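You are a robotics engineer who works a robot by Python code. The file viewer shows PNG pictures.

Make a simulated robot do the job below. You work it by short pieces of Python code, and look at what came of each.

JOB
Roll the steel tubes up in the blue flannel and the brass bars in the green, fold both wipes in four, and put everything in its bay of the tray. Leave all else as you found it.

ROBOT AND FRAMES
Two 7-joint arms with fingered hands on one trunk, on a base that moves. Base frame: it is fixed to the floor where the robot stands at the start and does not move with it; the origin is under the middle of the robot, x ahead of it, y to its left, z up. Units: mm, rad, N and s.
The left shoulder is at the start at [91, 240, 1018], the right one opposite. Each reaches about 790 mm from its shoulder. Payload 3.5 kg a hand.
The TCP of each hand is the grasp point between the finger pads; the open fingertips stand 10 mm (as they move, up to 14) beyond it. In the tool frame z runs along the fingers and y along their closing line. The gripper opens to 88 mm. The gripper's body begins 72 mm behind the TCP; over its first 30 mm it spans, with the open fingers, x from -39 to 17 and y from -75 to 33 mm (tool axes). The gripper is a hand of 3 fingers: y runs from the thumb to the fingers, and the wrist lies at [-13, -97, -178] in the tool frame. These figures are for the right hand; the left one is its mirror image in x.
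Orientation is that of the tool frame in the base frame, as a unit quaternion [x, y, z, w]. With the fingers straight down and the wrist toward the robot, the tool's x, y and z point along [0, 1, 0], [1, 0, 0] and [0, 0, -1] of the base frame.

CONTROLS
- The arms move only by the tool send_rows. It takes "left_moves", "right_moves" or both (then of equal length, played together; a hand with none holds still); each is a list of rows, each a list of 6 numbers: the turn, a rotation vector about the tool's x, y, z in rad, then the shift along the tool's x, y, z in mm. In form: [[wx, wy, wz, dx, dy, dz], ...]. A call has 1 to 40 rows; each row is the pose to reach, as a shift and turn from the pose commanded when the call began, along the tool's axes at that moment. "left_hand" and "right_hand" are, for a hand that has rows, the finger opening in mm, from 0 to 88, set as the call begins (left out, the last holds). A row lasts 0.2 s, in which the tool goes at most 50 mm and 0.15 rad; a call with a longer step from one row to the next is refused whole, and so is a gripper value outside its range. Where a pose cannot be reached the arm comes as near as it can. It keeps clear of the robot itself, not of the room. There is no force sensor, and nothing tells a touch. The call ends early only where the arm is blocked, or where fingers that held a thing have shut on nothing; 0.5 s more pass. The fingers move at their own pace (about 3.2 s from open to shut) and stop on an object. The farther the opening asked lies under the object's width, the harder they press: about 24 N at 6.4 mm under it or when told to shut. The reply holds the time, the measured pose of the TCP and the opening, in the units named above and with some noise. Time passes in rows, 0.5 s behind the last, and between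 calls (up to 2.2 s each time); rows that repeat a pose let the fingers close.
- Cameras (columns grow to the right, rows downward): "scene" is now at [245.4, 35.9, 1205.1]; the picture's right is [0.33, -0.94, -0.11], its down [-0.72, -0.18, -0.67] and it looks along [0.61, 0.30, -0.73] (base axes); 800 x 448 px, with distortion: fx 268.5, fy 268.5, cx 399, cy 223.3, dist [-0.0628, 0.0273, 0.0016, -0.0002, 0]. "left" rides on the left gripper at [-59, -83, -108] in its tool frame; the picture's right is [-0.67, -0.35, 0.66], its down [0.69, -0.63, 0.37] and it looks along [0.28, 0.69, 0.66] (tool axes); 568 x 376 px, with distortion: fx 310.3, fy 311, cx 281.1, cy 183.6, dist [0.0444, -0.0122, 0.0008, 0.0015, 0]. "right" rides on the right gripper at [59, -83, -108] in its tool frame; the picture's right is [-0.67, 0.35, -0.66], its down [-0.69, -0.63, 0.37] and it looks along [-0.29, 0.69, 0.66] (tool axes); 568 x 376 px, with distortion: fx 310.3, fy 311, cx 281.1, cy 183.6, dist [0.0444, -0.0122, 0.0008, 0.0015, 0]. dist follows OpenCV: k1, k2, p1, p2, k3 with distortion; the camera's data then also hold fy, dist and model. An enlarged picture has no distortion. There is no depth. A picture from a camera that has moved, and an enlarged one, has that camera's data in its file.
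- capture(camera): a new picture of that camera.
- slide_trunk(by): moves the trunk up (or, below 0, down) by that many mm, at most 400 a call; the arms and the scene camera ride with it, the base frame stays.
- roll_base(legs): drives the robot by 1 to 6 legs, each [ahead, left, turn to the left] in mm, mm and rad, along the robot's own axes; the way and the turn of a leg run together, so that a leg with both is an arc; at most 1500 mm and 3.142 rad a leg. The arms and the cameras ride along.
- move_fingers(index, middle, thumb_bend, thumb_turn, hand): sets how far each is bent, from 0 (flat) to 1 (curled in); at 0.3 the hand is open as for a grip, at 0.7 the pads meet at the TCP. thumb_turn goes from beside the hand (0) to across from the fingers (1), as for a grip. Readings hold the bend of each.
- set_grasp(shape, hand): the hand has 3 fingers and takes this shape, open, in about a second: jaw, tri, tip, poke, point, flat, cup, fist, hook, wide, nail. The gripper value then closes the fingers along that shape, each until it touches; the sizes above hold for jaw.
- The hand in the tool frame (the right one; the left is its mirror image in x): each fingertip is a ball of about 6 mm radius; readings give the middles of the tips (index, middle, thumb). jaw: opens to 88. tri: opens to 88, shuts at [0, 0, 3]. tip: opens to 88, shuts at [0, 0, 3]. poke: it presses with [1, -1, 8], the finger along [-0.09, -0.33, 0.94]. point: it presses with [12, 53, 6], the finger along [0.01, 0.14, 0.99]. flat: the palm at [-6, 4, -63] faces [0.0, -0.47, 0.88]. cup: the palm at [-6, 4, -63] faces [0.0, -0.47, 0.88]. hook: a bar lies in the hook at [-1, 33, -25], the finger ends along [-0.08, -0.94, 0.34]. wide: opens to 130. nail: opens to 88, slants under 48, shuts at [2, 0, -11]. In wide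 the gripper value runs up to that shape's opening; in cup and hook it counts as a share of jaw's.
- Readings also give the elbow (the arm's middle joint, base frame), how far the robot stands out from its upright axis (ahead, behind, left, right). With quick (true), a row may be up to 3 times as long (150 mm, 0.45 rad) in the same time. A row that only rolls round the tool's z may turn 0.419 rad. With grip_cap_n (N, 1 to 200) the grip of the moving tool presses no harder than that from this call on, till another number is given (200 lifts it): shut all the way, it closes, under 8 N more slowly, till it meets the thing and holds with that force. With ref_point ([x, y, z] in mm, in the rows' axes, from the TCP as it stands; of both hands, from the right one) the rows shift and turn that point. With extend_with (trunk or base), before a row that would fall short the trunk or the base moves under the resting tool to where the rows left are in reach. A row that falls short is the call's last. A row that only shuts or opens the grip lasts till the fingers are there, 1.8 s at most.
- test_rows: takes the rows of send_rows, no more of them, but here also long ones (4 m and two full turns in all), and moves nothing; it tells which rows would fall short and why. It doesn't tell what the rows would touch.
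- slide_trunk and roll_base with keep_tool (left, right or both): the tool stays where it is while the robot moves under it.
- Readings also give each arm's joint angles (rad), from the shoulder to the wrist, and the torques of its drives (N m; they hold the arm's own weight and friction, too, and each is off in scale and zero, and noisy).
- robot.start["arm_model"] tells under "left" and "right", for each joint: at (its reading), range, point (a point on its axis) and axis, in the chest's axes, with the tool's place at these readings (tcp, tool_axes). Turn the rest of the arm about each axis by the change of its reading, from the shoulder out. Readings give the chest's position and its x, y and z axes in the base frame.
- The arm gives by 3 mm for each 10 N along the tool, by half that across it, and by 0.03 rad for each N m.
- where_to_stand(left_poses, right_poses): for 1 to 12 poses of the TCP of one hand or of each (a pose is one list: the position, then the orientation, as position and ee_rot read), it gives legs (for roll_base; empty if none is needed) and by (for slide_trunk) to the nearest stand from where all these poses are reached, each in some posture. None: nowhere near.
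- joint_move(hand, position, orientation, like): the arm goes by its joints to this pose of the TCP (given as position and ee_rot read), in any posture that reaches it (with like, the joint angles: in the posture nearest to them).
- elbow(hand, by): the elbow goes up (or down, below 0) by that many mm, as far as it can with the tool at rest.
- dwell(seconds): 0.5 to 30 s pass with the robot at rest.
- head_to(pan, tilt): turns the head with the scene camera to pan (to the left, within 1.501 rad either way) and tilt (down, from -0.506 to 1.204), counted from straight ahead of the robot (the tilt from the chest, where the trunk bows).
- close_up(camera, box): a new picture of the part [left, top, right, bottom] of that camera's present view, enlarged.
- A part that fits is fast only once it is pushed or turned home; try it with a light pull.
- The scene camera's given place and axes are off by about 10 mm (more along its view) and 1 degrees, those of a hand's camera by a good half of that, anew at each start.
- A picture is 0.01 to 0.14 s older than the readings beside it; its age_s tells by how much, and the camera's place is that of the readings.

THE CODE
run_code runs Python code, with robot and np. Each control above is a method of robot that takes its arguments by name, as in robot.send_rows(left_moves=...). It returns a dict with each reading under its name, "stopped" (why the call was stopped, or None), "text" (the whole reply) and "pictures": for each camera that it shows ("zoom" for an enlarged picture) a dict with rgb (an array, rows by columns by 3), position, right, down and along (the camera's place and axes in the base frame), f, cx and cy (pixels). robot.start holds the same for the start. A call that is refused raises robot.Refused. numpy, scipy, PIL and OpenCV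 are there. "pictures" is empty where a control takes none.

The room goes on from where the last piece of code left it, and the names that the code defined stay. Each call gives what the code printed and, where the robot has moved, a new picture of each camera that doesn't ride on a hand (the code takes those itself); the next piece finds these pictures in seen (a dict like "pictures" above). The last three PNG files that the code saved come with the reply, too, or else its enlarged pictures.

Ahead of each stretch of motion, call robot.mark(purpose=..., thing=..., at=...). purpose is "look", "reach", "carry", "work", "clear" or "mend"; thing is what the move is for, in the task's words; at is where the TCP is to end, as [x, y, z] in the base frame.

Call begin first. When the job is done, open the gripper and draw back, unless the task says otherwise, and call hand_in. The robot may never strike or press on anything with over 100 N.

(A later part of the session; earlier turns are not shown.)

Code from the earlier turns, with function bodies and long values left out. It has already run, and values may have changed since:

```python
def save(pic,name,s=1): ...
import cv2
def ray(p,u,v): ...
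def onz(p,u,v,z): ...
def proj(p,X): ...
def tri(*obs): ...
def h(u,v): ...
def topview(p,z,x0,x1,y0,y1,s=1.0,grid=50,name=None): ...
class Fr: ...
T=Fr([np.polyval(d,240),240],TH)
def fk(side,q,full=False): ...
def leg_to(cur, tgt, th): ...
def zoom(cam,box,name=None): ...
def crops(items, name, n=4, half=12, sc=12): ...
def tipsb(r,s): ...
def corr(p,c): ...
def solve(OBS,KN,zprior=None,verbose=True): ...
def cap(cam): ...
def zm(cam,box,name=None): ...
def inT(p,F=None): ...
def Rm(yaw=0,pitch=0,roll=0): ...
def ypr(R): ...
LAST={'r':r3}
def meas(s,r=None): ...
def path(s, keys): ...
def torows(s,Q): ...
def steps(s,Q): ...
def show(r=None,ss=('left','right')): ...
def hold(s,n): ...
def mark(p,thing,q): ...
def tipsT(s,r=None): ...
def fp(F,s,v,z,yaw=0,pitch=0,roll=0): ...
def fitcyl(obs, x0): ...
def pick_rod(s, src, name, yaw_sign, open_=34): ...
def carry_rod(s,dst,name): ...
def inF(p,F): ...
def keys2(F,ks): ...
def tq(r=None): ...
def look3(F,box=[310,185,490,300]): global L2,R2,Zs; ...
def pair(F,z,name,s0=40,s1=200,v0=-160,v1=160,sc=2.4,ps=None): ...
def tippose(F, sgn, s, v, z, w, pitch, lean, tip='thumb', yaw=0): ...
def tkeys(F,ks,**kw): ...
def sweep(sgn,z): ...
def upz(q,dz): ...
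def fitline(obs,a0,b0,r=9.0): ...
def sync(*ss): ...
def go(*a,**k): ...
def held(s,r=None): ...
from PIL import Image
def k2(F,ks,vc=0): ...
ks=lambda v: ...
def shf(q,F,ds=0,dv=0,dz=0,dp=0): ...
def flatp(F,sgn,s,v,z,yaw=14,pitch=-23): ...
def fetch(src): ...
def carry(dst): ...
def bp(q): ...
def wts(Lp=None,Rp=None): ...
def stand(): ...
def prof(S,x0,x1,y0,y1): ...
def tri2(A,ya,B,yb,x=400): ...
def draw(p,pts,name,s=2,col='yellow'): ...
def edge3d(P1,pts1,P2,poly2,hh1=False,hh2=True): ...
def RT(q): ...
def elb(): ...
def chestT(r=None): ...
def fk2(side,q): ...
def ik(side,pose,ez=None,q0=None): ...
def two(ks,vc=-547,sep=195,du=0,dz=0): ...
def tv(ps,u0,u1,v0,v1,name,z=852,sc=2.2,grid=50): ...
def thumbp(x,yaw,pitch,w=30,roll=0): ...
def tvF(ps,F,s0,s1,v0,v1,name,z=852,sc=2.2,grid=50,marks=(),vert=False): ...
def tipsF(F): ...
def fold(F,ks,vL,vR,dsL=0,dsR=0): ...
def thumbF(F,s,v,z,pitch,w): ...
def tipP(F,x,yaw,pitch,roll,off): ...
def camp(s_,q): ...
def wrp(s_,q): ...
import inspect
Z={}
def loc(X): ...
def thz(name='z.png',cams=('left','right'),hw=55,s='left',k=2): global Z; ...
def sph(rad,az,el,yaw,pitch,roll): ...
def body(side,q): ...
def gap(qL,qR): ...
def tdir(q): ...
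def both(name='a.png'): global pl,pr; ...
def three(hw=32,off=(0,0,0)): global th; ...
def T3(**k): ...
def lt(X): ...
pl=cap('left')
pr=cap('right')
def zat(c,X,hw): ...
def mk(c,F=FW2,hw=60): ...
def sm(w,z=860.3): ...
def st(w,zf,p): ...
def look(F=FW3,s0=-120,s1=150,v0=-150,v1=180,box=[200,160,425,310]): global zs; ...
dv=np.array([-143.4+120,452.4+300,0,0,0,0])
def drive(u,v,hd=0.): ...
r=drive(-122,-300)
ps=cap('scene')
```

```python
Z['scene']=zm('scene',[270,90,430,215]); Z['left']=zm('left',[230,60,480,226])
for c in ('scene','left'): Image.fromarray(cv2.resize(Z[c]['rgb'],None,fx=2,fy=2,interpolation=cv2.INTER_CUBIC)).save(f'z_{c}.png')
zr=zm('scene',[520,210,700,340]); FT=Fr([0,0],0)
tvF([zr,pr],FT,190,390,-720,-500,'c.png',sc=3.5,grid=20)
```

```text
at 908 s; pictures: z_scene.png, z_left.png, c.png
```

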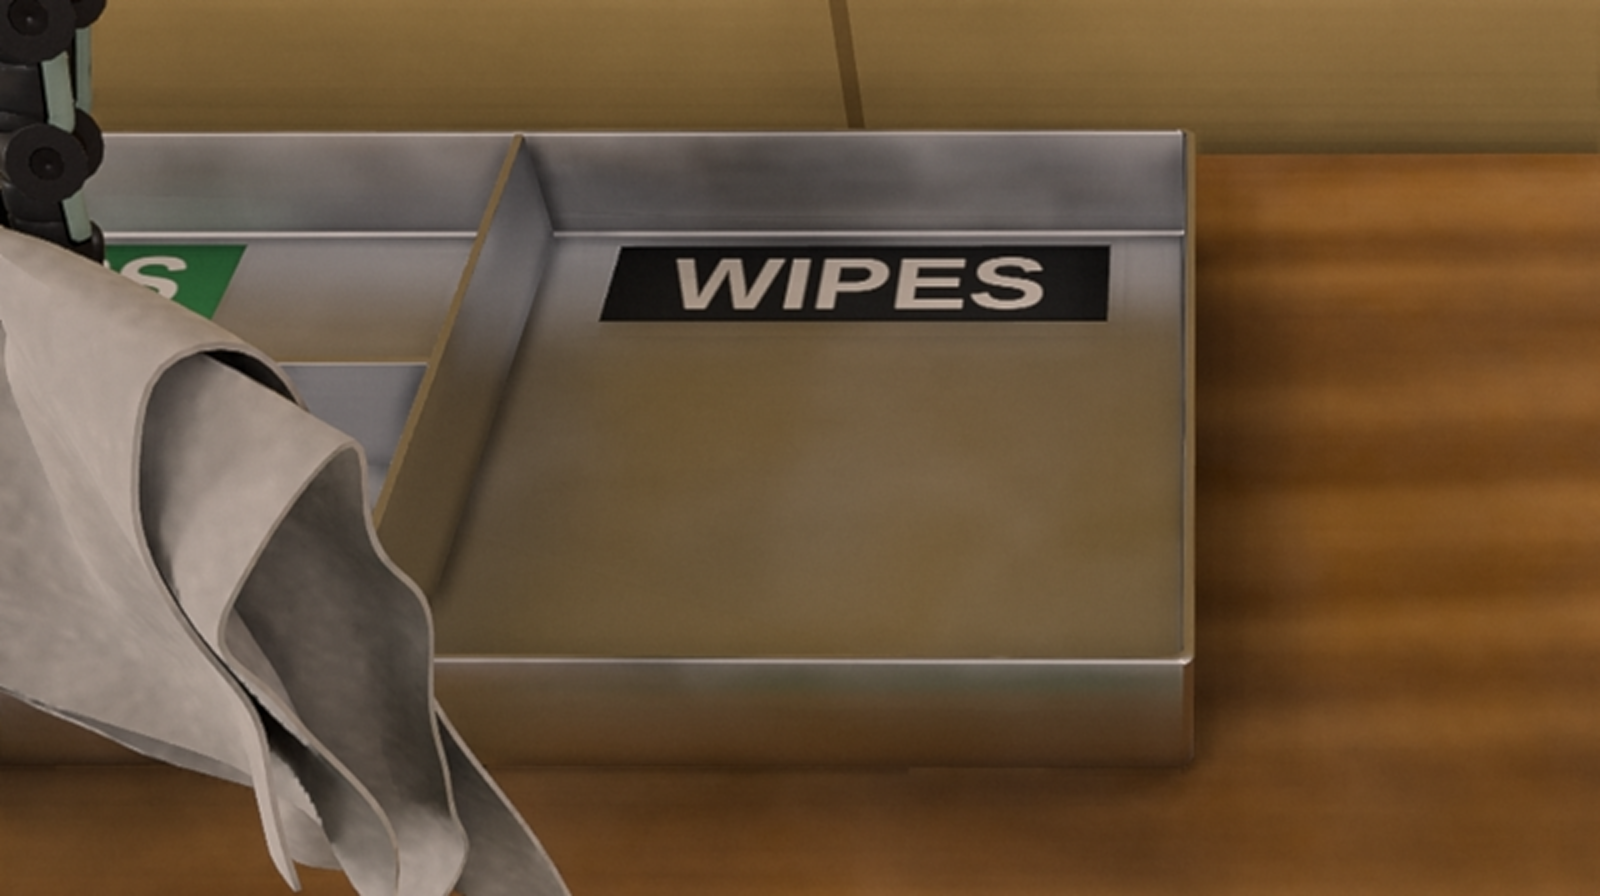

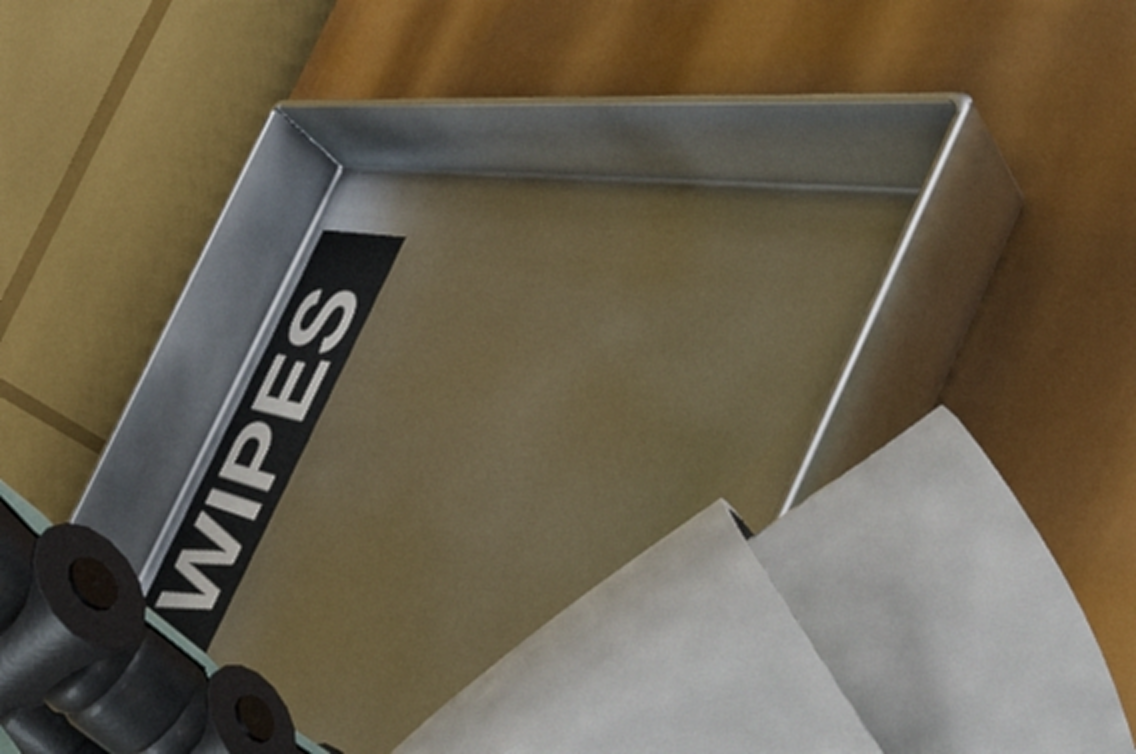

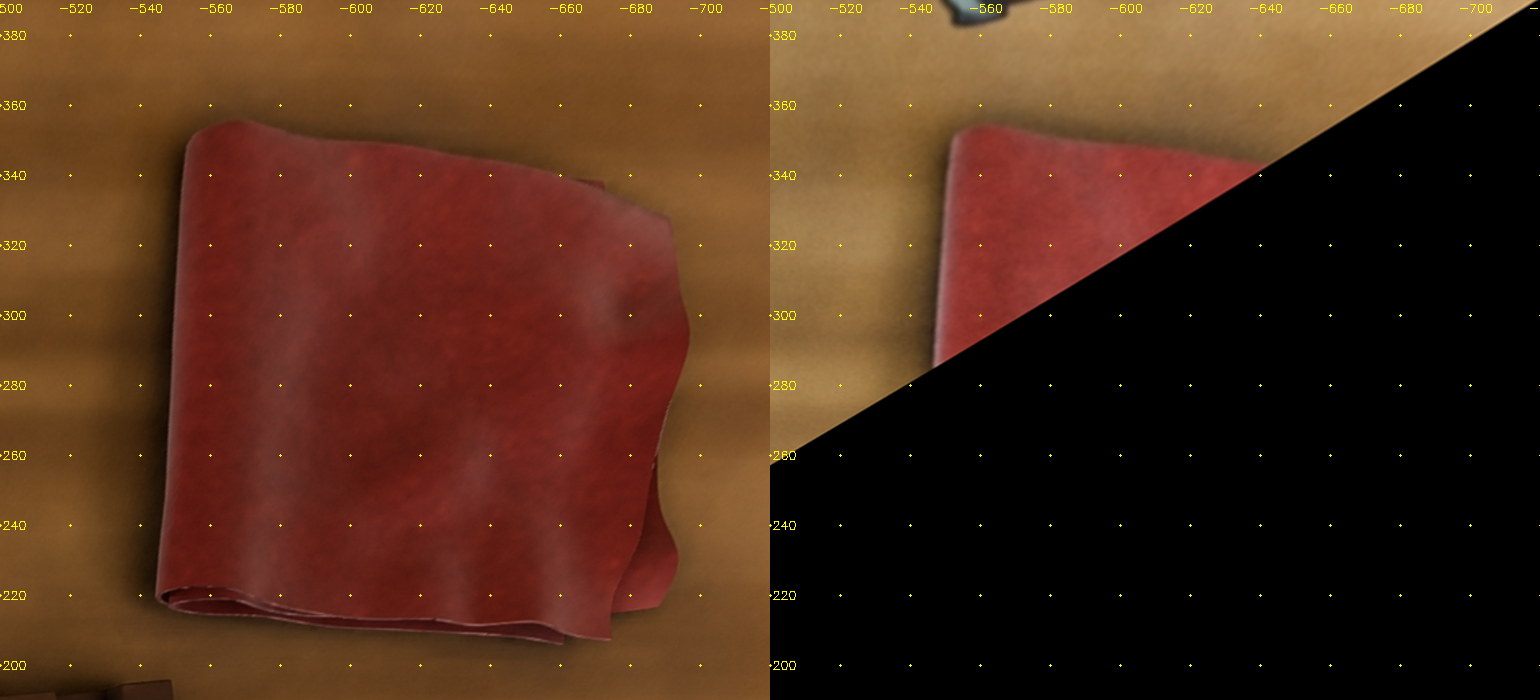

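```python
PL=inT(Z['left']);PS=inT(Z['scene'])
for k,o in {'farR rim':dict(l=(277,104),s=(1187,131)),'nearR rim':dict(l=(965,98),s=(1189,660)),'label FR':dict(l=(324,231),s=(1110,246)),'label NR':dict(l=(405,237),s=(1107,320)),'farR floor':dict(l=(341,168),s=(1183,233)),'nearR foot':dict(l=(1022,200),s=(1192,765))}.items():
    X,e=T3(**o); print(k,X,e)
for n_,px,z in [('div far',(519,135),892),('div near',(375,520),892),('mid div',(430,364),892),('near rim L',(440,660),892),('far rim L',(110,134),892)]: print(n_,onz(PS,px[0]/2,px[1]/2,z))
```

```text
farR rim [ 663.4 -332.3  887.7] [0.2, 0.2]
nearR rim [ 437.6 -327.4  886.5] [0.2, 0.2]
label FR [ 659.2 -307.1  850.3] [0.3, 0.3]
label NR [ 619.2 -306.2  851.2] [0.2, 0.2]
farR floor [ 664.3 -331.2  851.2] [0.3, 0.3]
nearR foot [ 438.  -328.1  846.1] [0.6, 0.6]
div far [ 660.7 -125.   892. ]
div near [ 486.2 -119.7  892. ]
mid div [ 549.1 -120.7  892. ]
near rim L [ 436.2 -146.7  892. ]
far rim L [665.1   3.3 892. ]
at 908 s; pictures: none, as the robot has not moved
```

```python
FRr=Fr([284,-545],np.radians(86.5))
pkR=fp(FRr,-9,0,859,0,2,0); print(pkR)
w0=np.array([606,-222,1030,-1,-14,0.])
mark('carry','white wipe',[500,-222,868])
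r=go(L=[(8,np.array([500,-190,1050,-14,-6,0.])),(9,w0)],R=[(9,np.array([318,-545,965,48,1,2.])),(8,upz(pkR,55))],rh=30); show(r); elb(); print(held('left'))
both(); zat('scene',[590,-222,930],170)
```

```text
[ 283.5 -554.   859.    86.5    2.     0. ]
t912.2 left [ 606.4 -222.3 1030.2   -1.2  -14.    -0. ] err [ 0.4 -0.3  0.2 -0.2 -0.  -0. ] w 0.0 bend [0.72, 0.71, 0.64, 1.0]
t912.2 right [ 283.2 -553.7  913.8   86.8    2.1    0.2] err [-0.3  0.3 -0.2  0.3  0.1  0.2] w 29.6 bend [0.57, 0.57, 0.57, 1.0]
t912.2 left [ 606.4 -222.3 1030.2   -1.2  -14.    -0. ] err [ 0.4 -0.3  0.2 -0.2 -0.  -0. ] w 0.0 bend [0.72, 0.71, 0.64, 1.0]
t912.2 right [ 283.2 -553.7  913.8   86.8    2.1    0.2] err [-0.3  0.3 -0.2  0.3  0.1  0.2] w 29.6 bend [0.57, 0.57, 0.57, 1.0]
elbows [ 281.9   -2.3 1095. ] [  77.3 -841.2 1094. ] 
 jl [1.833, 0.784, -1.012, 1.306, 1.365, -1.56, 1.365] 
 jr [1.133, 1.689, -0.7, 2.204, 2.534, -1.29, -0.4]
13.4
at 913 s; pictures: scene, a.png, z_scene.png
```

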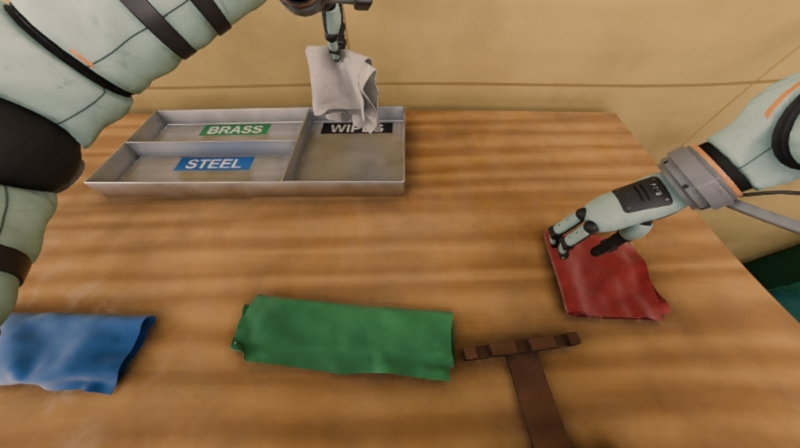

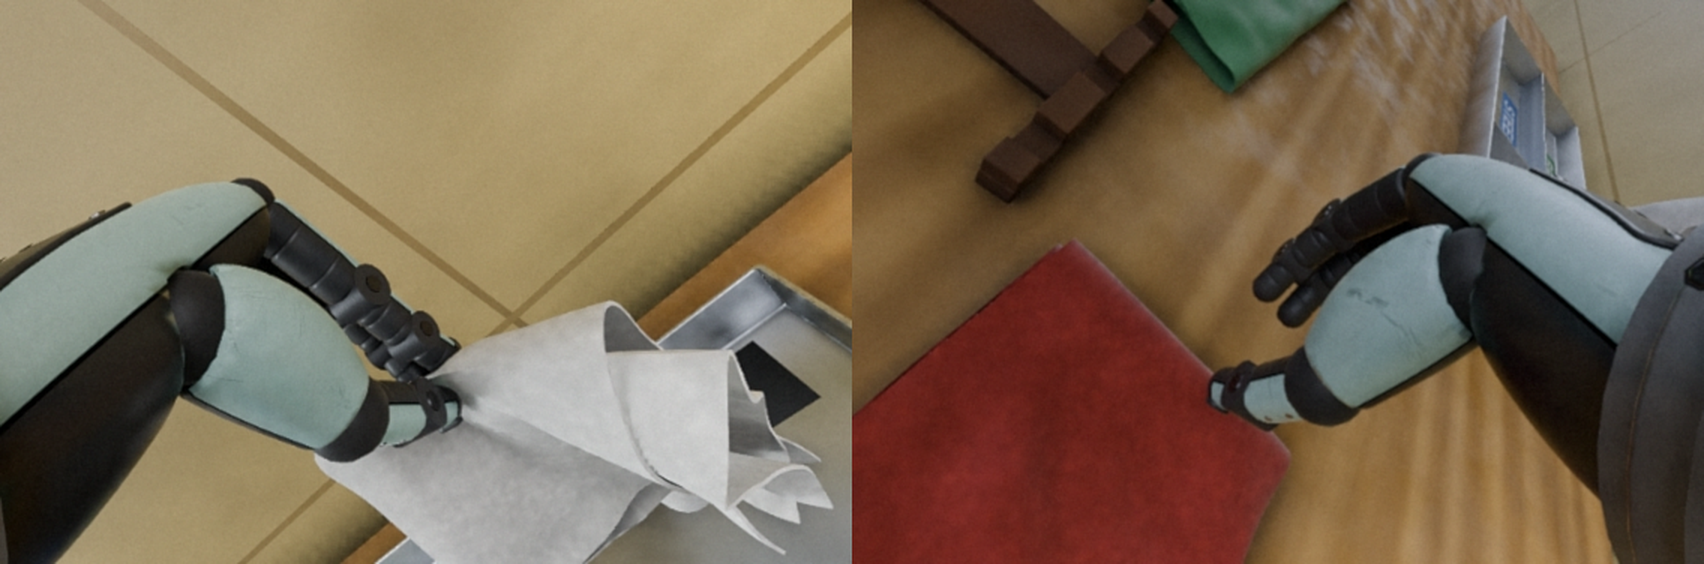

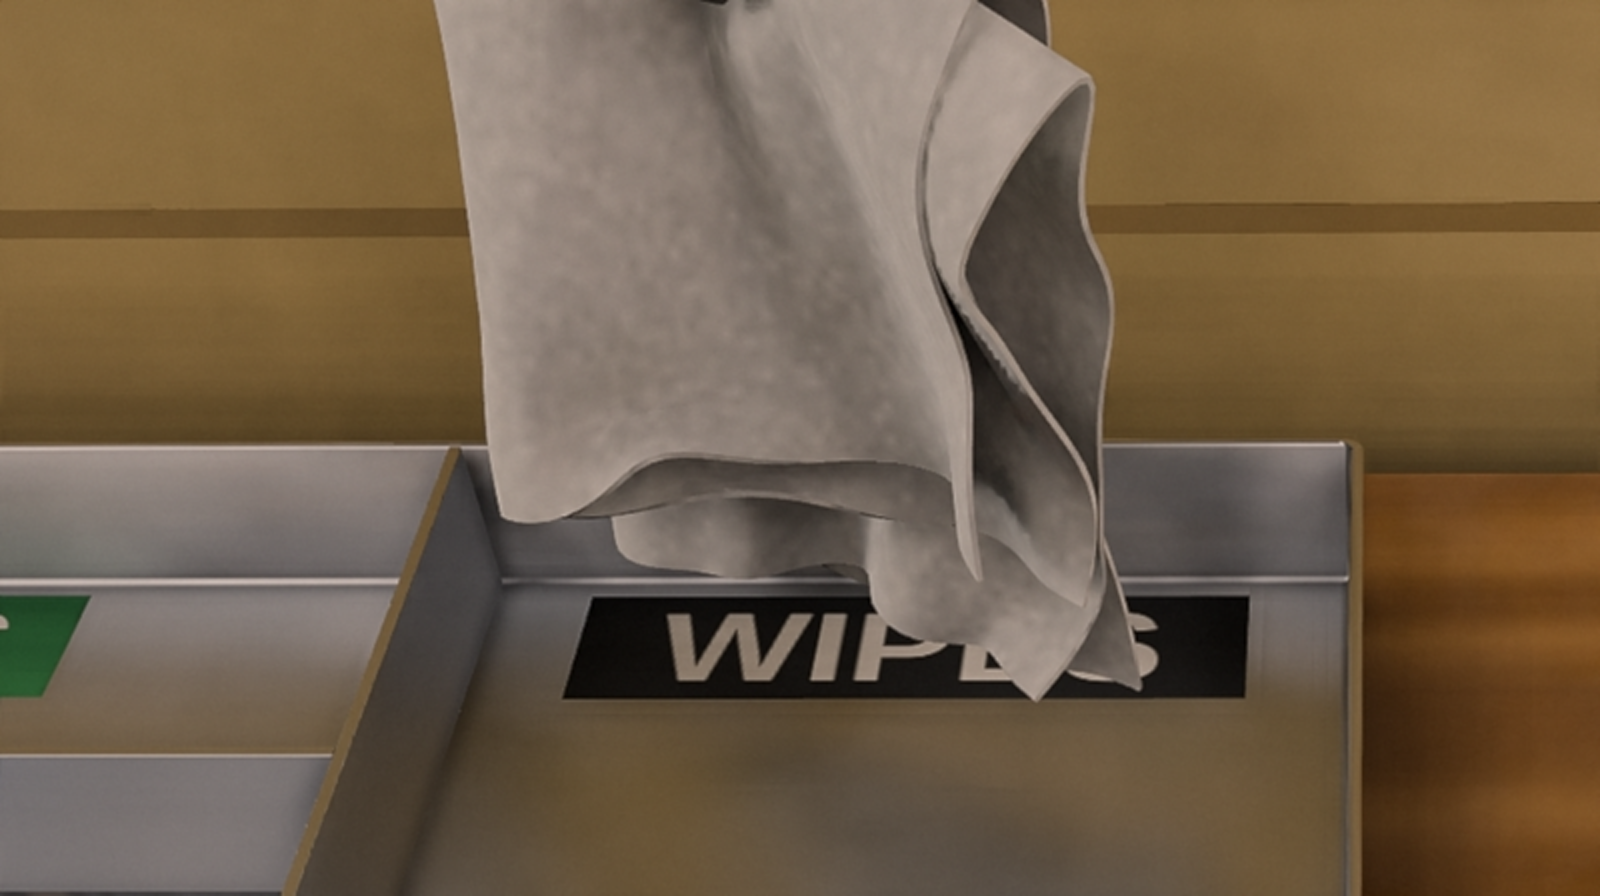

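```python
PS=inT(Z['scene']); P1=inT(pl)
for k,a,b in [('c1',(785,553),(978,580)),('c2',(831,508),(1087,605)),('c2b',(831,508),(1037,700)),('c3',(800,523),(1037,700)),('c3b',(800,523),(1087,605)),('c4',(820,464),(1140,690)),('crease in',(730,353),(1088,80))]:
    print(k,tri((P1,a[0]/1.5,a[1]/1.5),(PS,b[0]/2,b[1]/2)))
for q in ([612,-222,868,-1,8,0],[615,-222,868,-1,15,0]): print(ik('left',np.array(q,float),1060))
for q in ([612,-226,878,20,0,0],[612,-226,878,0,0,0],[600,-226,878,30,0,0]): print(ik('right',np.array(q,float),1060))
```

```text
c1 (array([ 553.9, -257. ,  926.7]), [0.4, 0.4])
c2 (array([ 560.8, -276.3,  916.1]), [0.5, 0.5])
c2b (array([ 568.8, -269.4,  888.8]), [5.7, 5.7])
c3 (array([ 571.3, -263.4,  886.3]), [0.1, 0.1])
c3b (array([ 561.9, -271.2,  915.4]), [5.5, 5.5])
c4 (array([ 586.4, -283.9,  877.4]), [0.3, 0.3])
crease in (array([ 556.2, -285.8, 1017.8]), [0.2, 0.2])
(array([ 1.8,  0.6, -1.3,  0.8,  1.7, -1.4,  1.1]), array([ 296.6,  -57. , 1060. ]), np.float64(3.099667692816788e-05))
(array([ 1.9,  0.4, -1.3,  0.5,  1.9, -1.5,  0.9]), array([ 297.5, -110.9, 1060. ]), np.float64(0.00012011590190517523))
(array([ 2. , -0. , -2.1,  0.2,  2.5, -0.9,  0.5]), array([ 260.5, -413.8, 1057.3]), np.float64(10.080014804390819))
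(array([ 2. , -0.1, -2. ,  0.2,  2.2, -1.1,  1.1]), array([ 252.6, -399.6, 1056.3]), np.float64(15.280533401554203))
(array([ 2. ,  0. , -2.2,  0.2,  2.8, -0.9,  0.3]), array([ 263.1, -419. , 1059.1]), np.float64(3.197426639770836))
at 913 s; pictures: none, as the robot has not moved
```

```python
def W(u,z,p,v=-222,yaw=-1): return np.array([u,v,z,yaw,p,0.])
mark('carry','white wipe',W(610,868,4))
r=go(L=[(5,W(532,1018,-14)),(2,W(537,993,-12)),(2,W(553,964,-8)),(2,W(572,932,-4)),(3,W(591,900,0))],R=[(8,upz(pkR,30)),(6,upz(pkR,30))]); show(r); elb(); print(held('left'))
both(); zat('scene',[560,-222,880],170); mk('right')
```

```text
t916.2 left [ 591.5 -222.1  899.5   -1.2    0.1    0.3] err [ 0.5 -0.1 -0.5 -0.2  0.1  0.3] w 0.0 bend [0.72, 0.71, 0.64, 1.0]
t916.2 right [ 283.4 -553.6  889.    86.7    2.1    0.2] err [-0.   0.4  0.   0.2  0.1  0.2] w 29.6 bend [0.57, 0.57, 0.57, 1.0]
t916.2 left [ 591.5 -222.1  899.5   -1.2    0.1    0.3] err [ 0.5 -0.1 -0.5 -0.2  0.1  0.3] w 0.0 bend [0.72, 0.71, 0.64, 1.0]
t916.2 right [ 283.4 -553.6  889.    86.7    2.1    0.2] err [-0.   0.4  0.   0.2  0.1  0.2] w 29.6 bend [0.57, 0.57, 0.57, 1.0]
elbows [ 286.1   -8.9 1041. ] [  79.2 -841.8 1085. ] 
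 jl [1.674, 0.71, -1.056, 1.239, 1.426, -1.541, 1.333] 
 jr [1.077, 1.669, -0.719, 2.215, 2.459, -1.232, -0.431]
14.0
at 916 s; pictures: scene, a.png, z_scene.png, z_right.png
```

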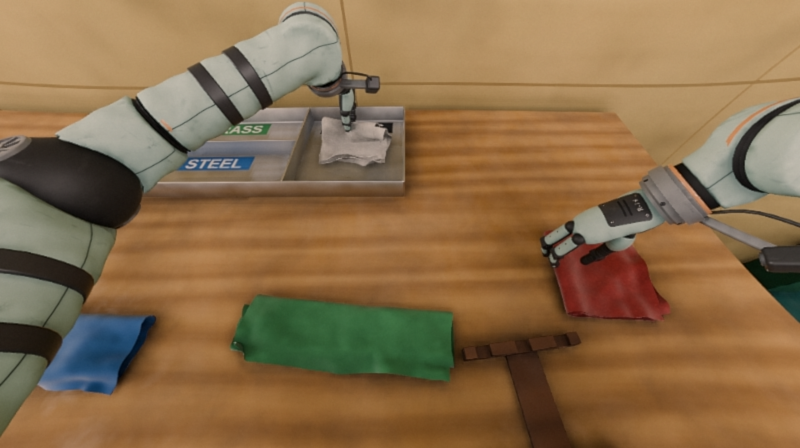

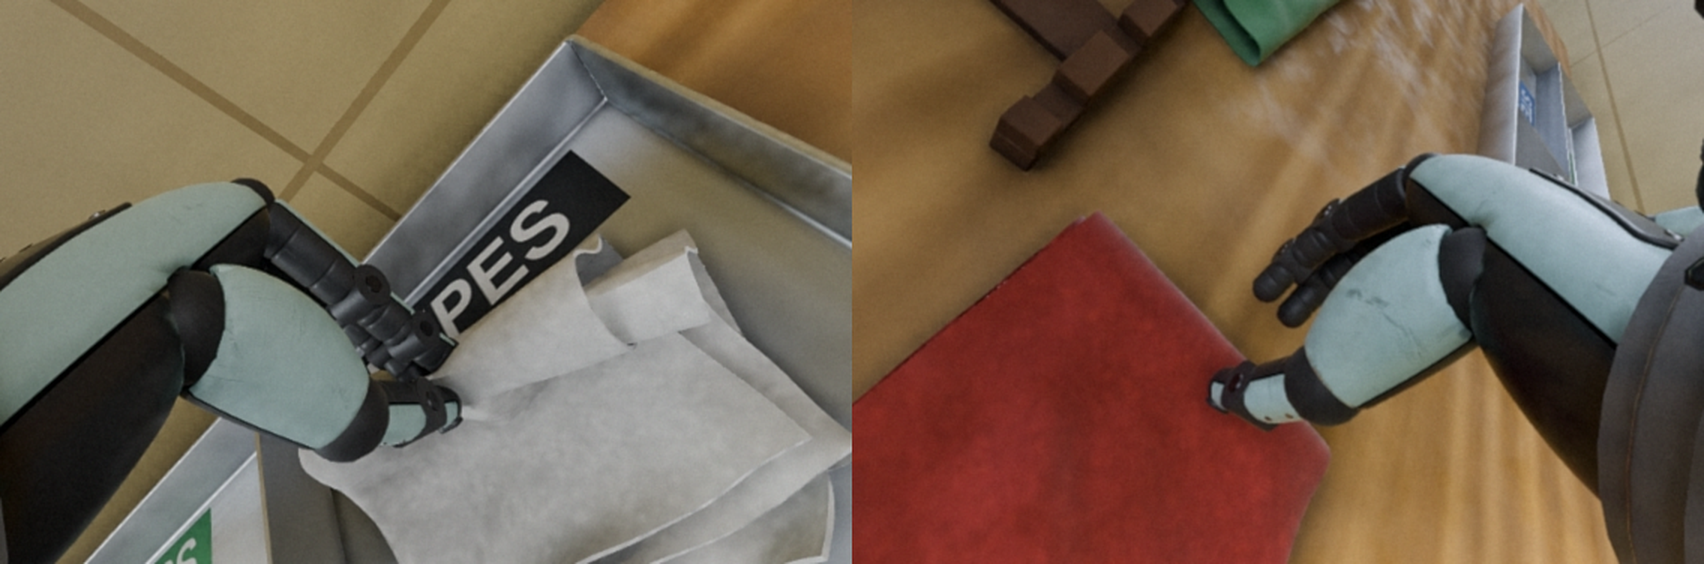

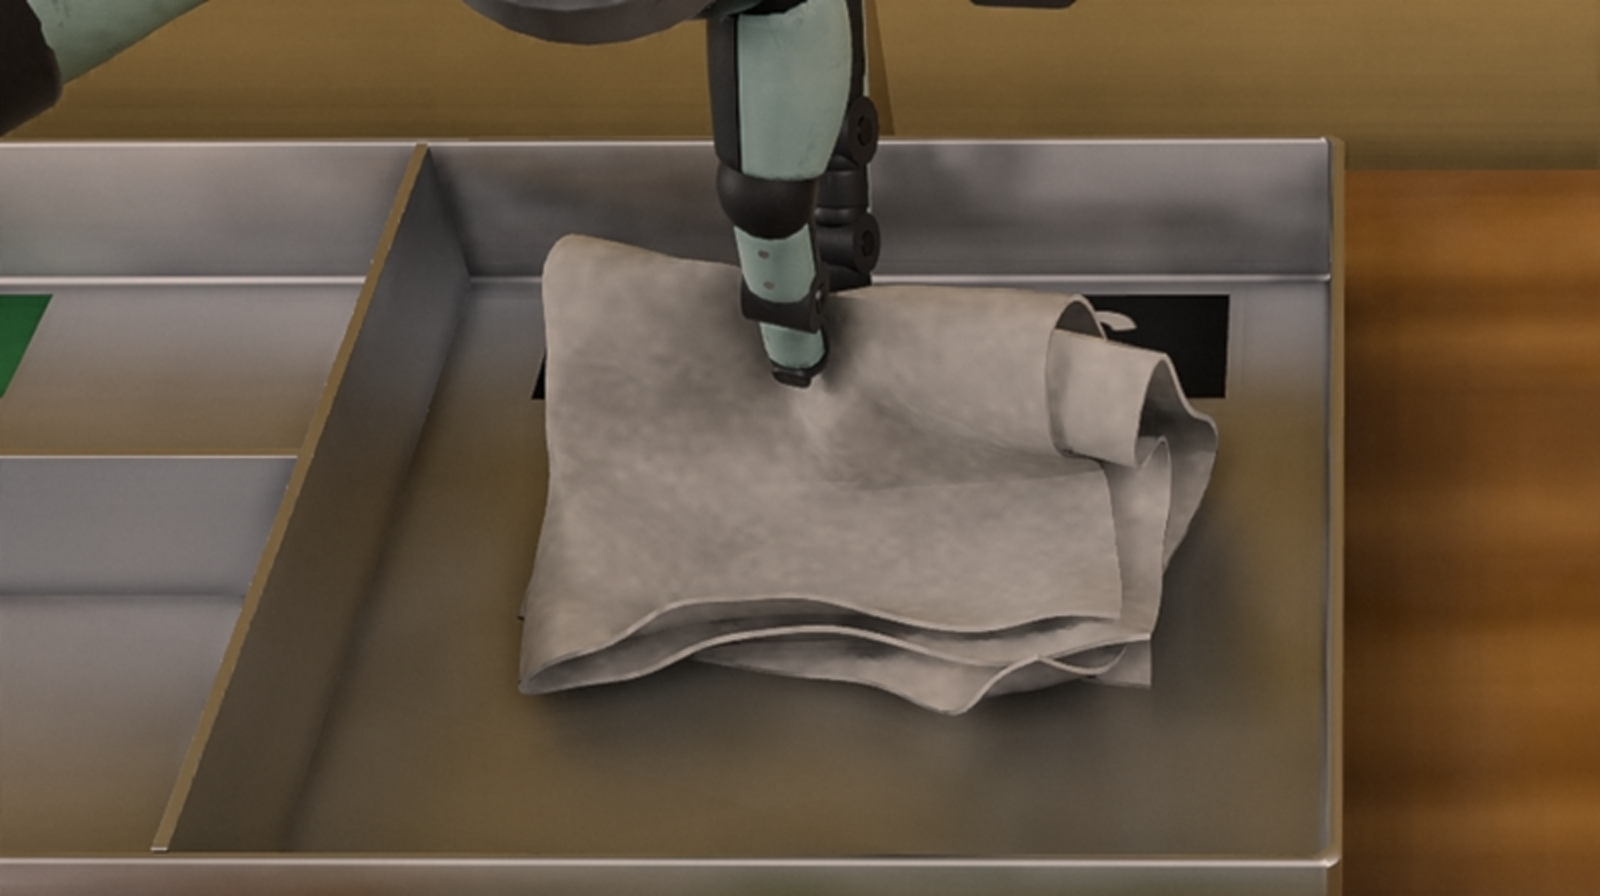

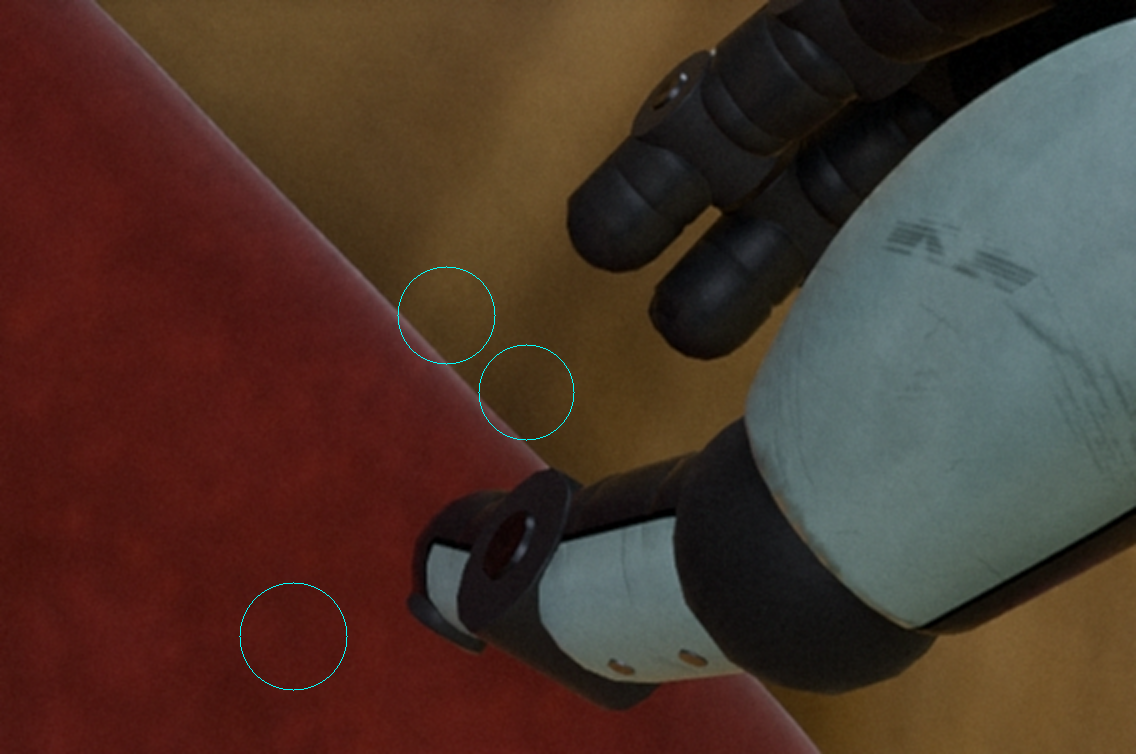

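```python
pkR=fp(FRr,-10,0,859,0,2,0); pkR2=shf(pkR,FRr,-7,0,0,0)
go(L=[(3,W(607,881,2,-224,4)),(3,W(614,868,3,-225,6))],R=[(6,pkR)]); print(tipsF(FRr)[3:])
mark('reach','red wipe',pkR2)
r=go(L=[(4,W(612,869,3,-225,6)),(3,W(612,871,3,-225,6))],R=[(5,pkR2),(2,pkR2)],lh=20,rh=0,grip_cap_n=10); print(held('right'),r['right_fingertips'])
mark('clear','white wipe',W(605,900,0))
r=go(L=[(4,W(606,903,0,-225,4))]); elb()
both(); zat('scene',[560,-222,880],170); zat('right',np.mean(tipsT('right'),0),70)
```

```text
t918.0 left [ 614.  -225.2  869.7    6.1    3.1    0. ] err [ 0.  -0.2  1.7  0.1  0.1  0. ] w 0.0 bend [0.72, 0.71, 0.64, 1.0]
t918.0 right [ 282.4 -554.6  861.2   86.7    2.3    0.1] err [-0.9  0.4  2.2  0.2  0.3  0.1] w 30.0 bend [0.57, 0.57, 0.57, 1.0]
[array([ 11. ,   6.2, 857.8]), array([ 10.9,  -8. , 857.3]), array([-31.7,   1.1, 859.2])]
t921.4 left [ 612.3 -224.7  871.4    6.     3.    -0. ] err [ 0.3  0.3  0.4 -0.  -0.  -0. ] w 12.9 bend [0.63, 0.64, 0.65, 1.0]
t921.4 right [ 283.2 -561.2  861.4   86.7    2.2    0.1] err [0.3 0.8 2.4 0.2 0.2 0.1] w 0.0 bend [0.72, 0.72, 0.62, 1.0]
12.8 [[4.1, -1.5, 1.9], [-8.2, -0.7, 3.2], [-2.8, -13.9, 1.8]]
t922.7 left [ 605.9 -225.   903.3    4.3    0.2   -0.1] err [-0.1 -0.   0.3  0.3  0.2 -0.1] w 18.9 bend [0.61, 0.61, 0.62, 1.0]
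elbows [ 291.6  -30.7 1045. ] [  76.4 -844.  1077. ] 
 jl [1.707, 0.642, -1.058, 1.119, 1.407, -1.571, 1.389] 
 jr [0.998, 1.662, -0.733, 2.206, 2.398, -1.173, -0.503]
at 923 s; pictures: scene, a.png, z_scene.png, z_right.png
```

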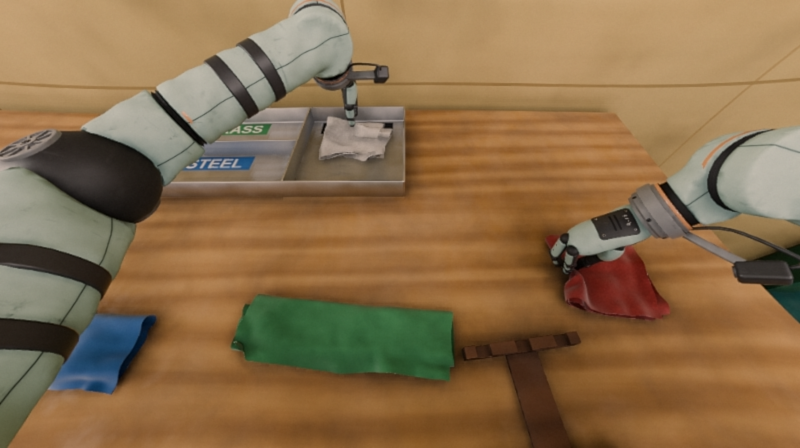

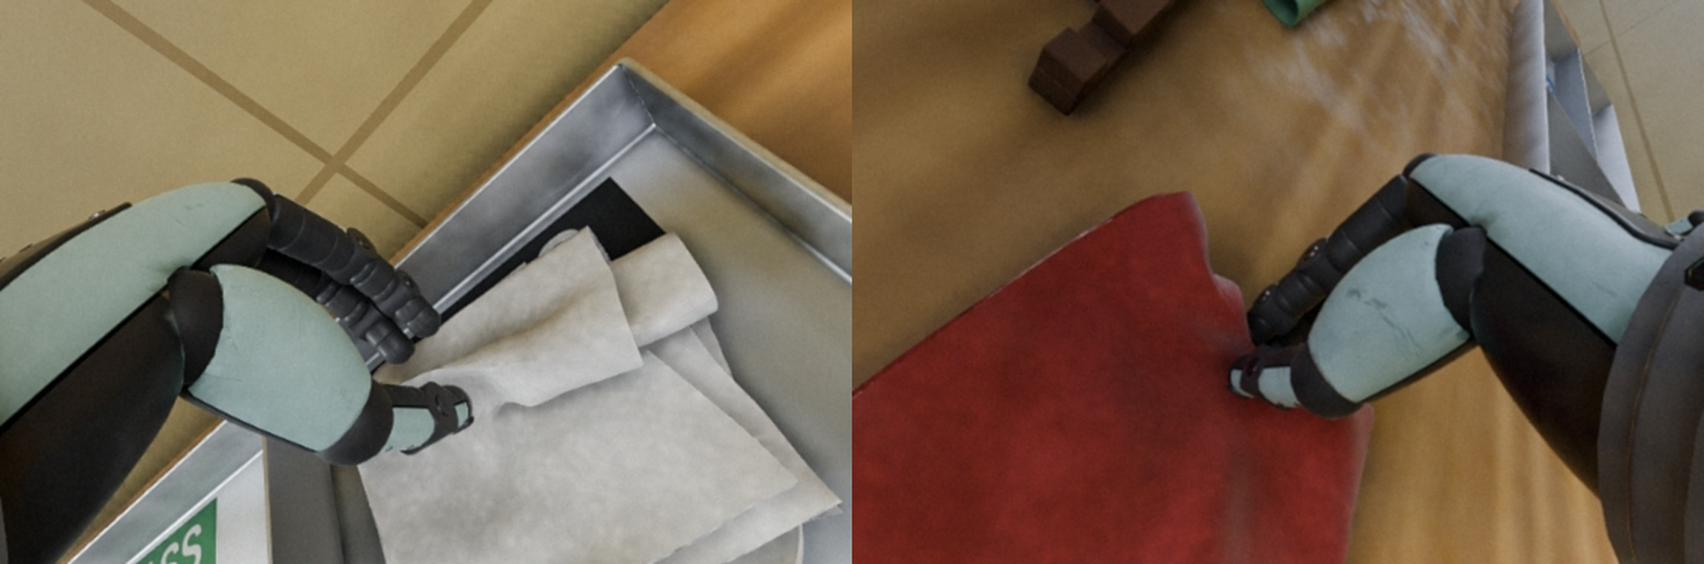

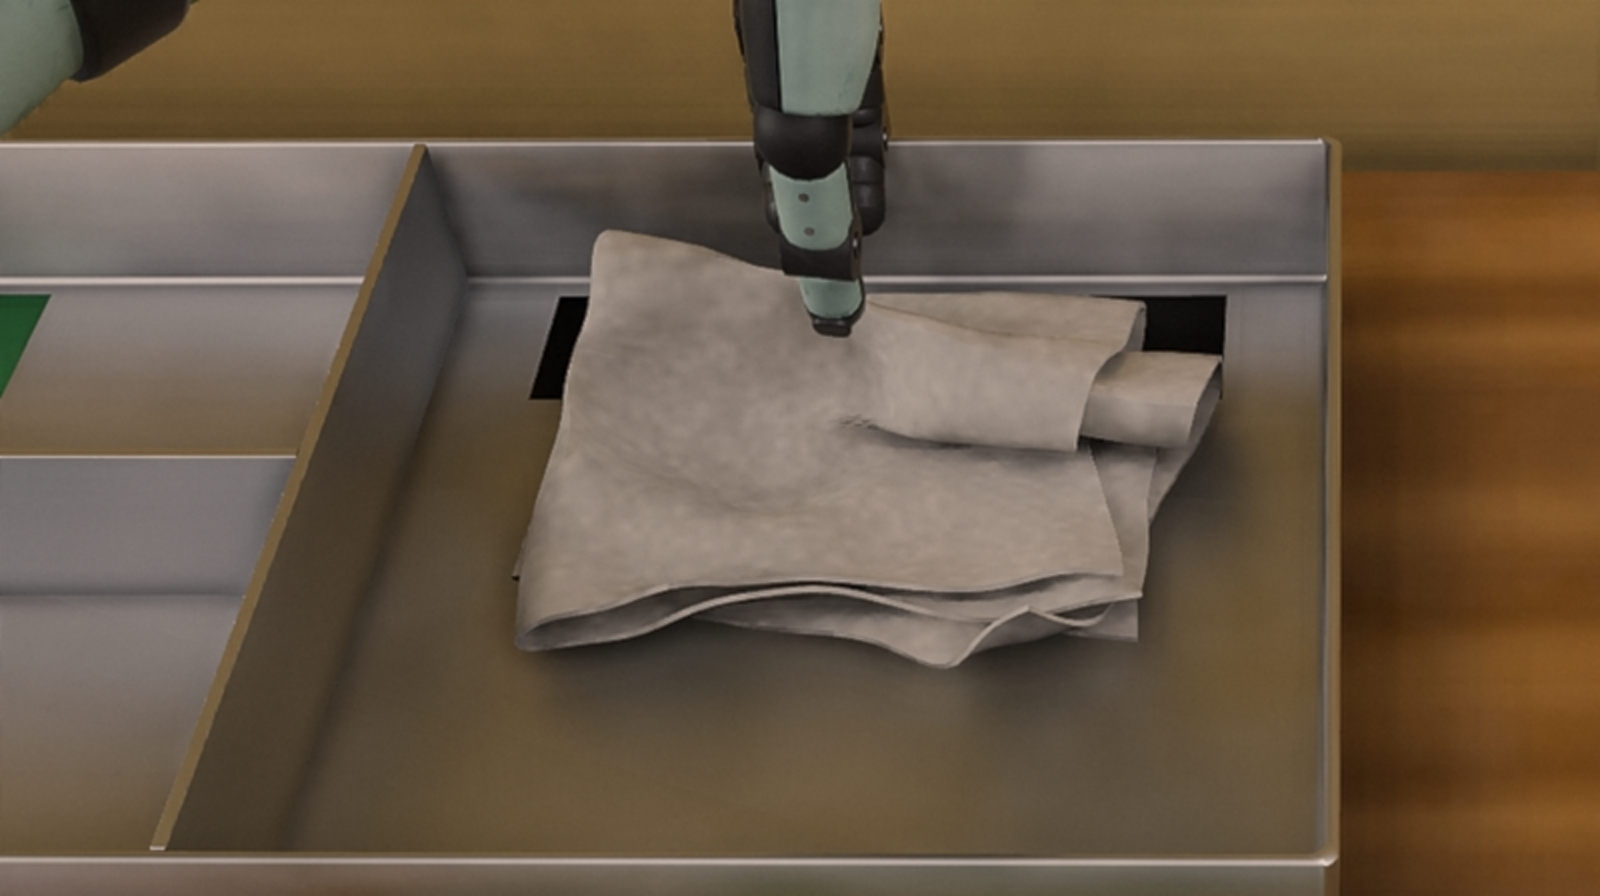

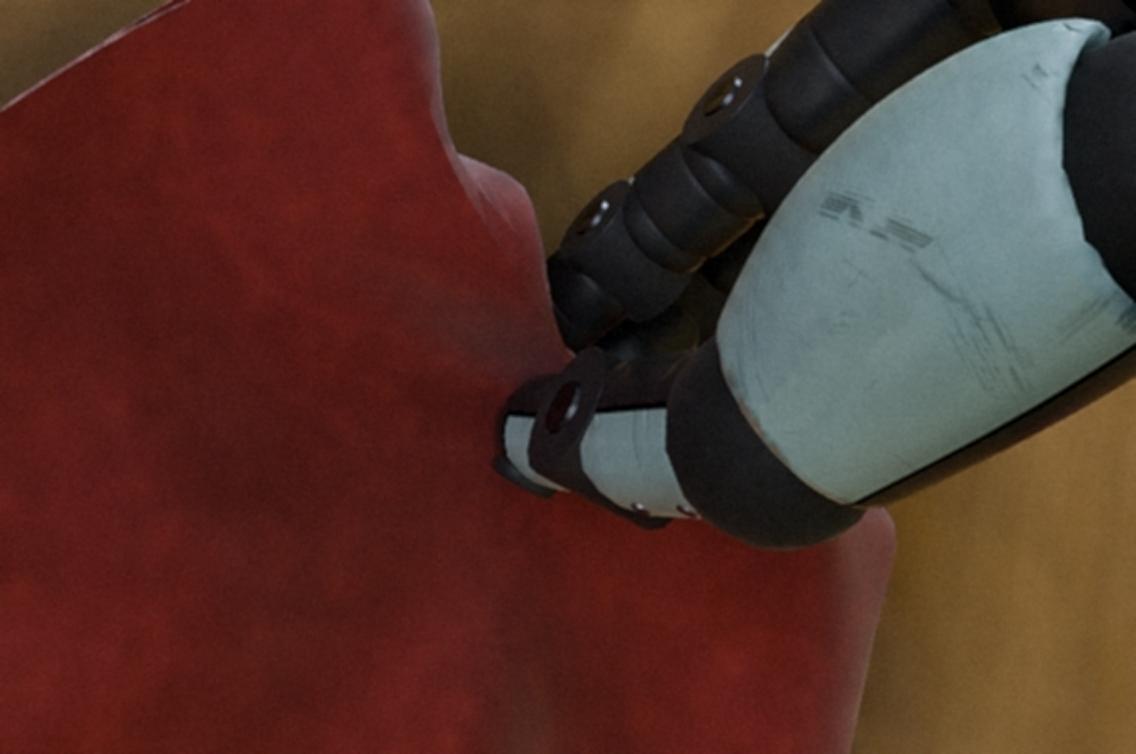

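```python
PS=inT(Z['scene']); P1=inT(pl)
for k,a,b in [('flap',(641,365),(1078,448)),('crease out',(587,228),(1143,303)),('crease in',(675,235),(1220,357)),('flap in',(718,310),(1188,443)),('top corner',(797,483),(1121,574)),('2nd corner',(841,503),(1141,595)),('flap root',(497,405),(850,422))]:
    print(k,tri((P1,a[0]/1.5,a[1]/1.5),(PS,b[0]/2,b[1]/2)))
print(onz(PS,1137/2,640/2,854),onz(PS,520/2,645/2,856),onz(PS,610/2,232/2,880),onz(PS,610/2,232/2,870))
```

```text
flap (array([ 582.7, -274.3,  865.8]), [1.0, 1.0])
crease out (array([ 634.6, -288.1,  865.9]), [0.5, 0.5])
crease in (array([ 609. , -306. ,  869.2]), [0.5, 0.5])
flap in (array([ 584. , -299.3,  865.4]), [0.1, 0.1])
top corner (array([ 541.5, -285.3,  865. ]), [0.4, 0.4])
2nd corner (array([ 535.2, -289.5,  864.7]), [0.5, 0.5])
flap root (array([ 601.7, -222.4,  859.7]), [0.7, 0.7])
[ 533.7 -288.6  854. ] [ 533.1 -158.9  856. ] [ 644.3 -167.8  880. ] [ 659.9 -163.3  870. ]
at 923 s; pictures: none, as the robot has not moved
```

```python
def sw(w,zf,p=0): return tipP(FT,[620,-262,zf],3,p,0,[2,w/2+6,3.0])
mark('mend','white wipe',sw(86,861))
go(L=[(5,sw(52,885)),(4,sw(52,861.5))],lh=52); print(tipsT('left'))
zat('scene',[580,-240,870],120); zat('left',[585,-262,860],75)
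```

```text
t925.0 left [ 588.1 -266.   867.3    3.3   -0.2   -0.1] err [-0.  -0.4  2.8  0.3 -0.2 -0.1] w 52.2 bend [0.46, 0.47, 0.47, 1.0]
[[ 620.1 -268.9  864.4]
 [ 619.3 -255.2  864.6]
 [ 556.3 -267.   864.2]]
at 925 s; pictures: scene, z_scene.png, z_left.png
```

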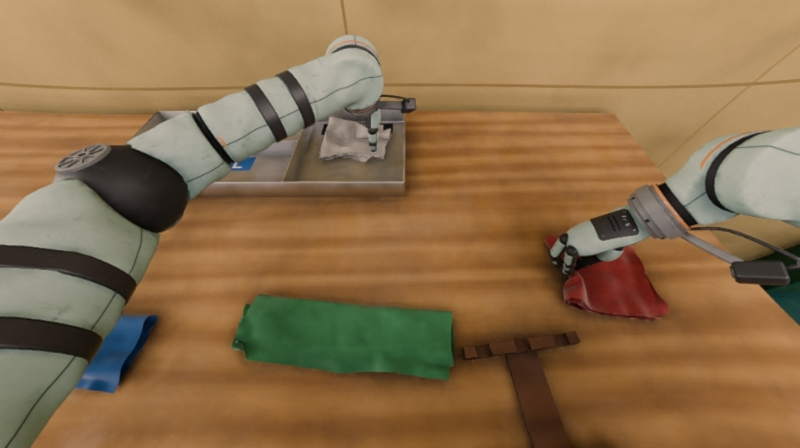

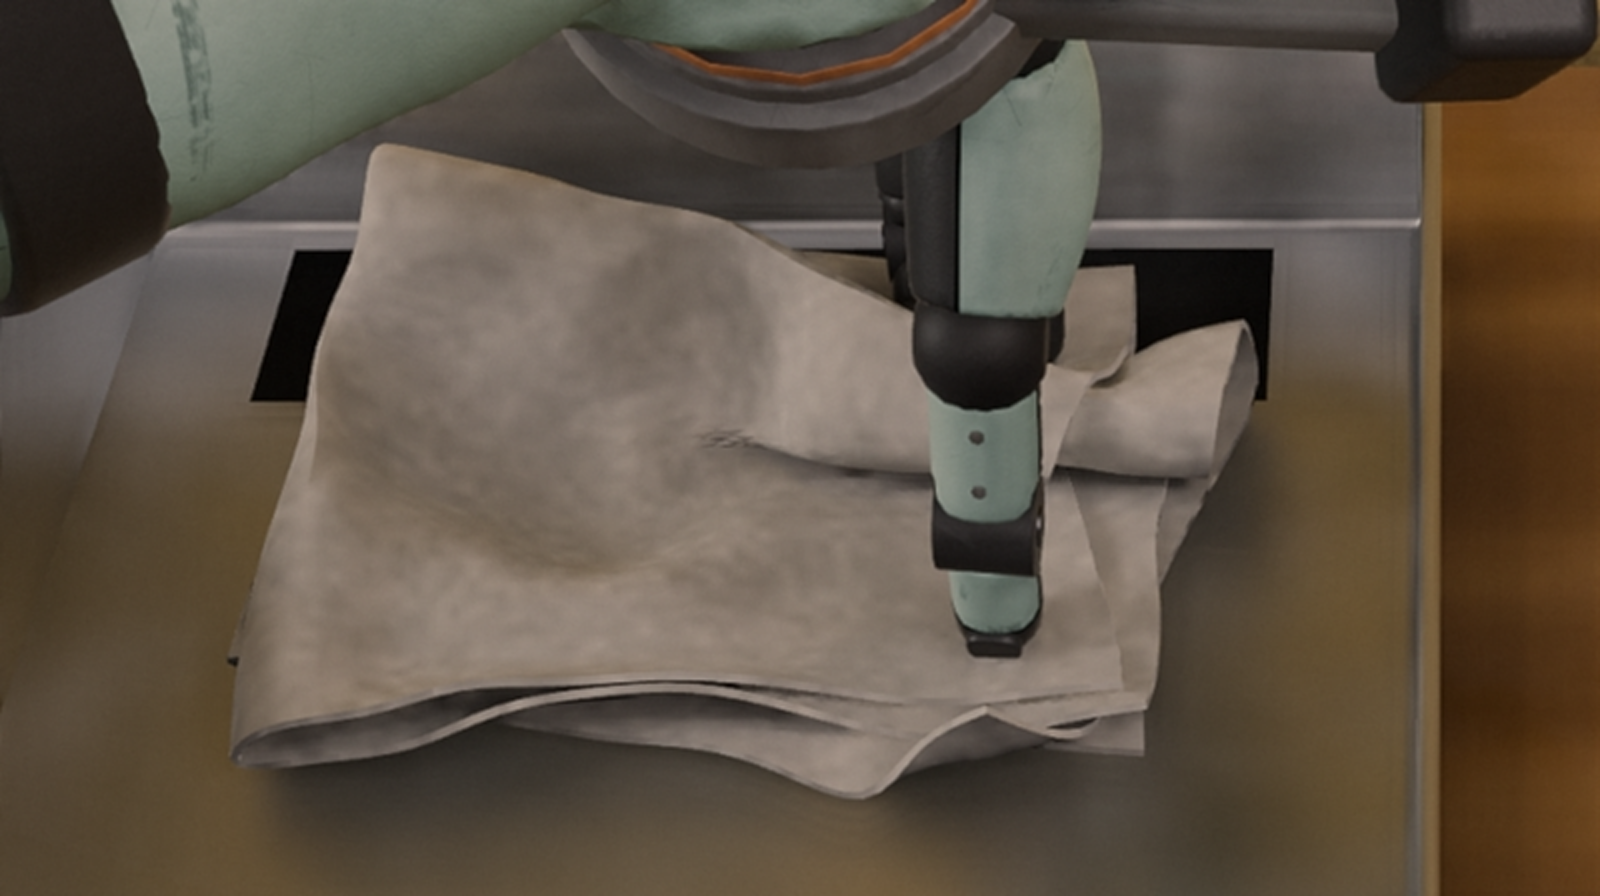

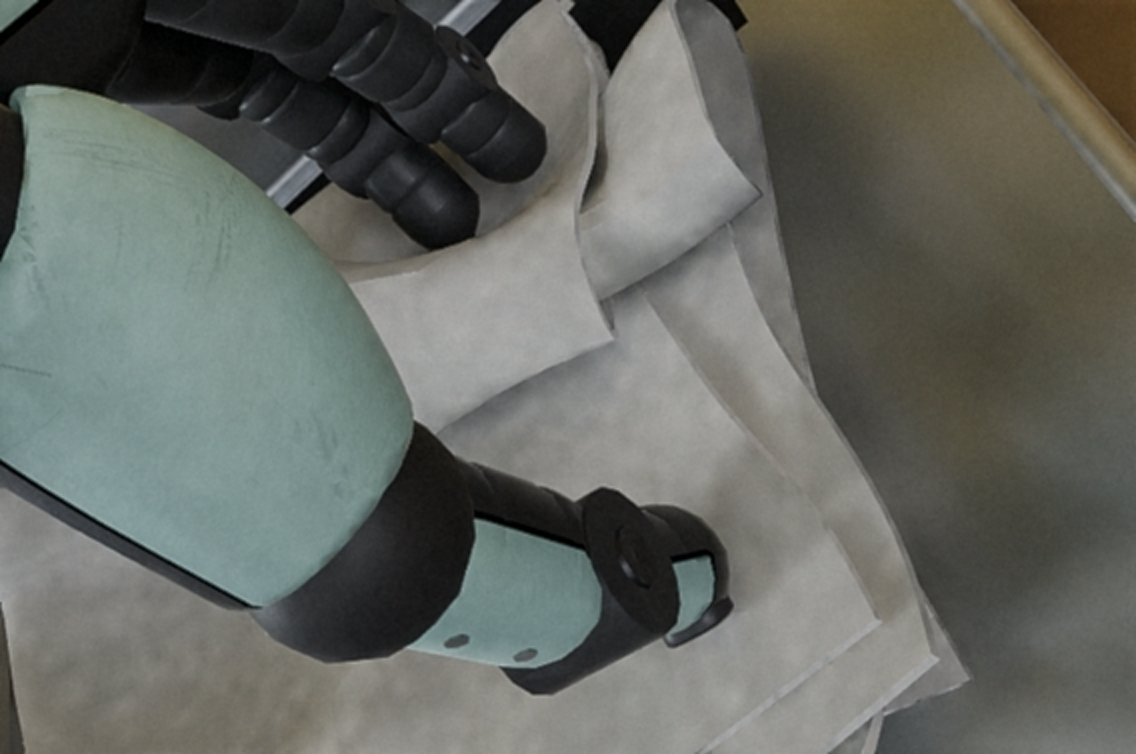

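```python
r=go(L=[(6,sw(85,860.8,-0.3)),(1,sw(85,860.8,-0.3))],lh=85); print(tipsT('left'))
zat('scene',[570,-240,870],120); zat('left',[570,-262,860],85)
```

```text
t926.9 left [ 571.  -266.8  866.     3.3    0.1   -0.1] err [-0.7 -0.2  2.5  0.3  0.4 -0.1] w 75.5 bend [0.38, 0.36, 0.35, 0.98]
[[ 611.2 -268.9  862.1]
 [ 614.6 -254.8  863.3]
 [ 525.5 -269.1  863.8]]
at 927 s; pictures: scene, z_scene.png, z_left.png
```

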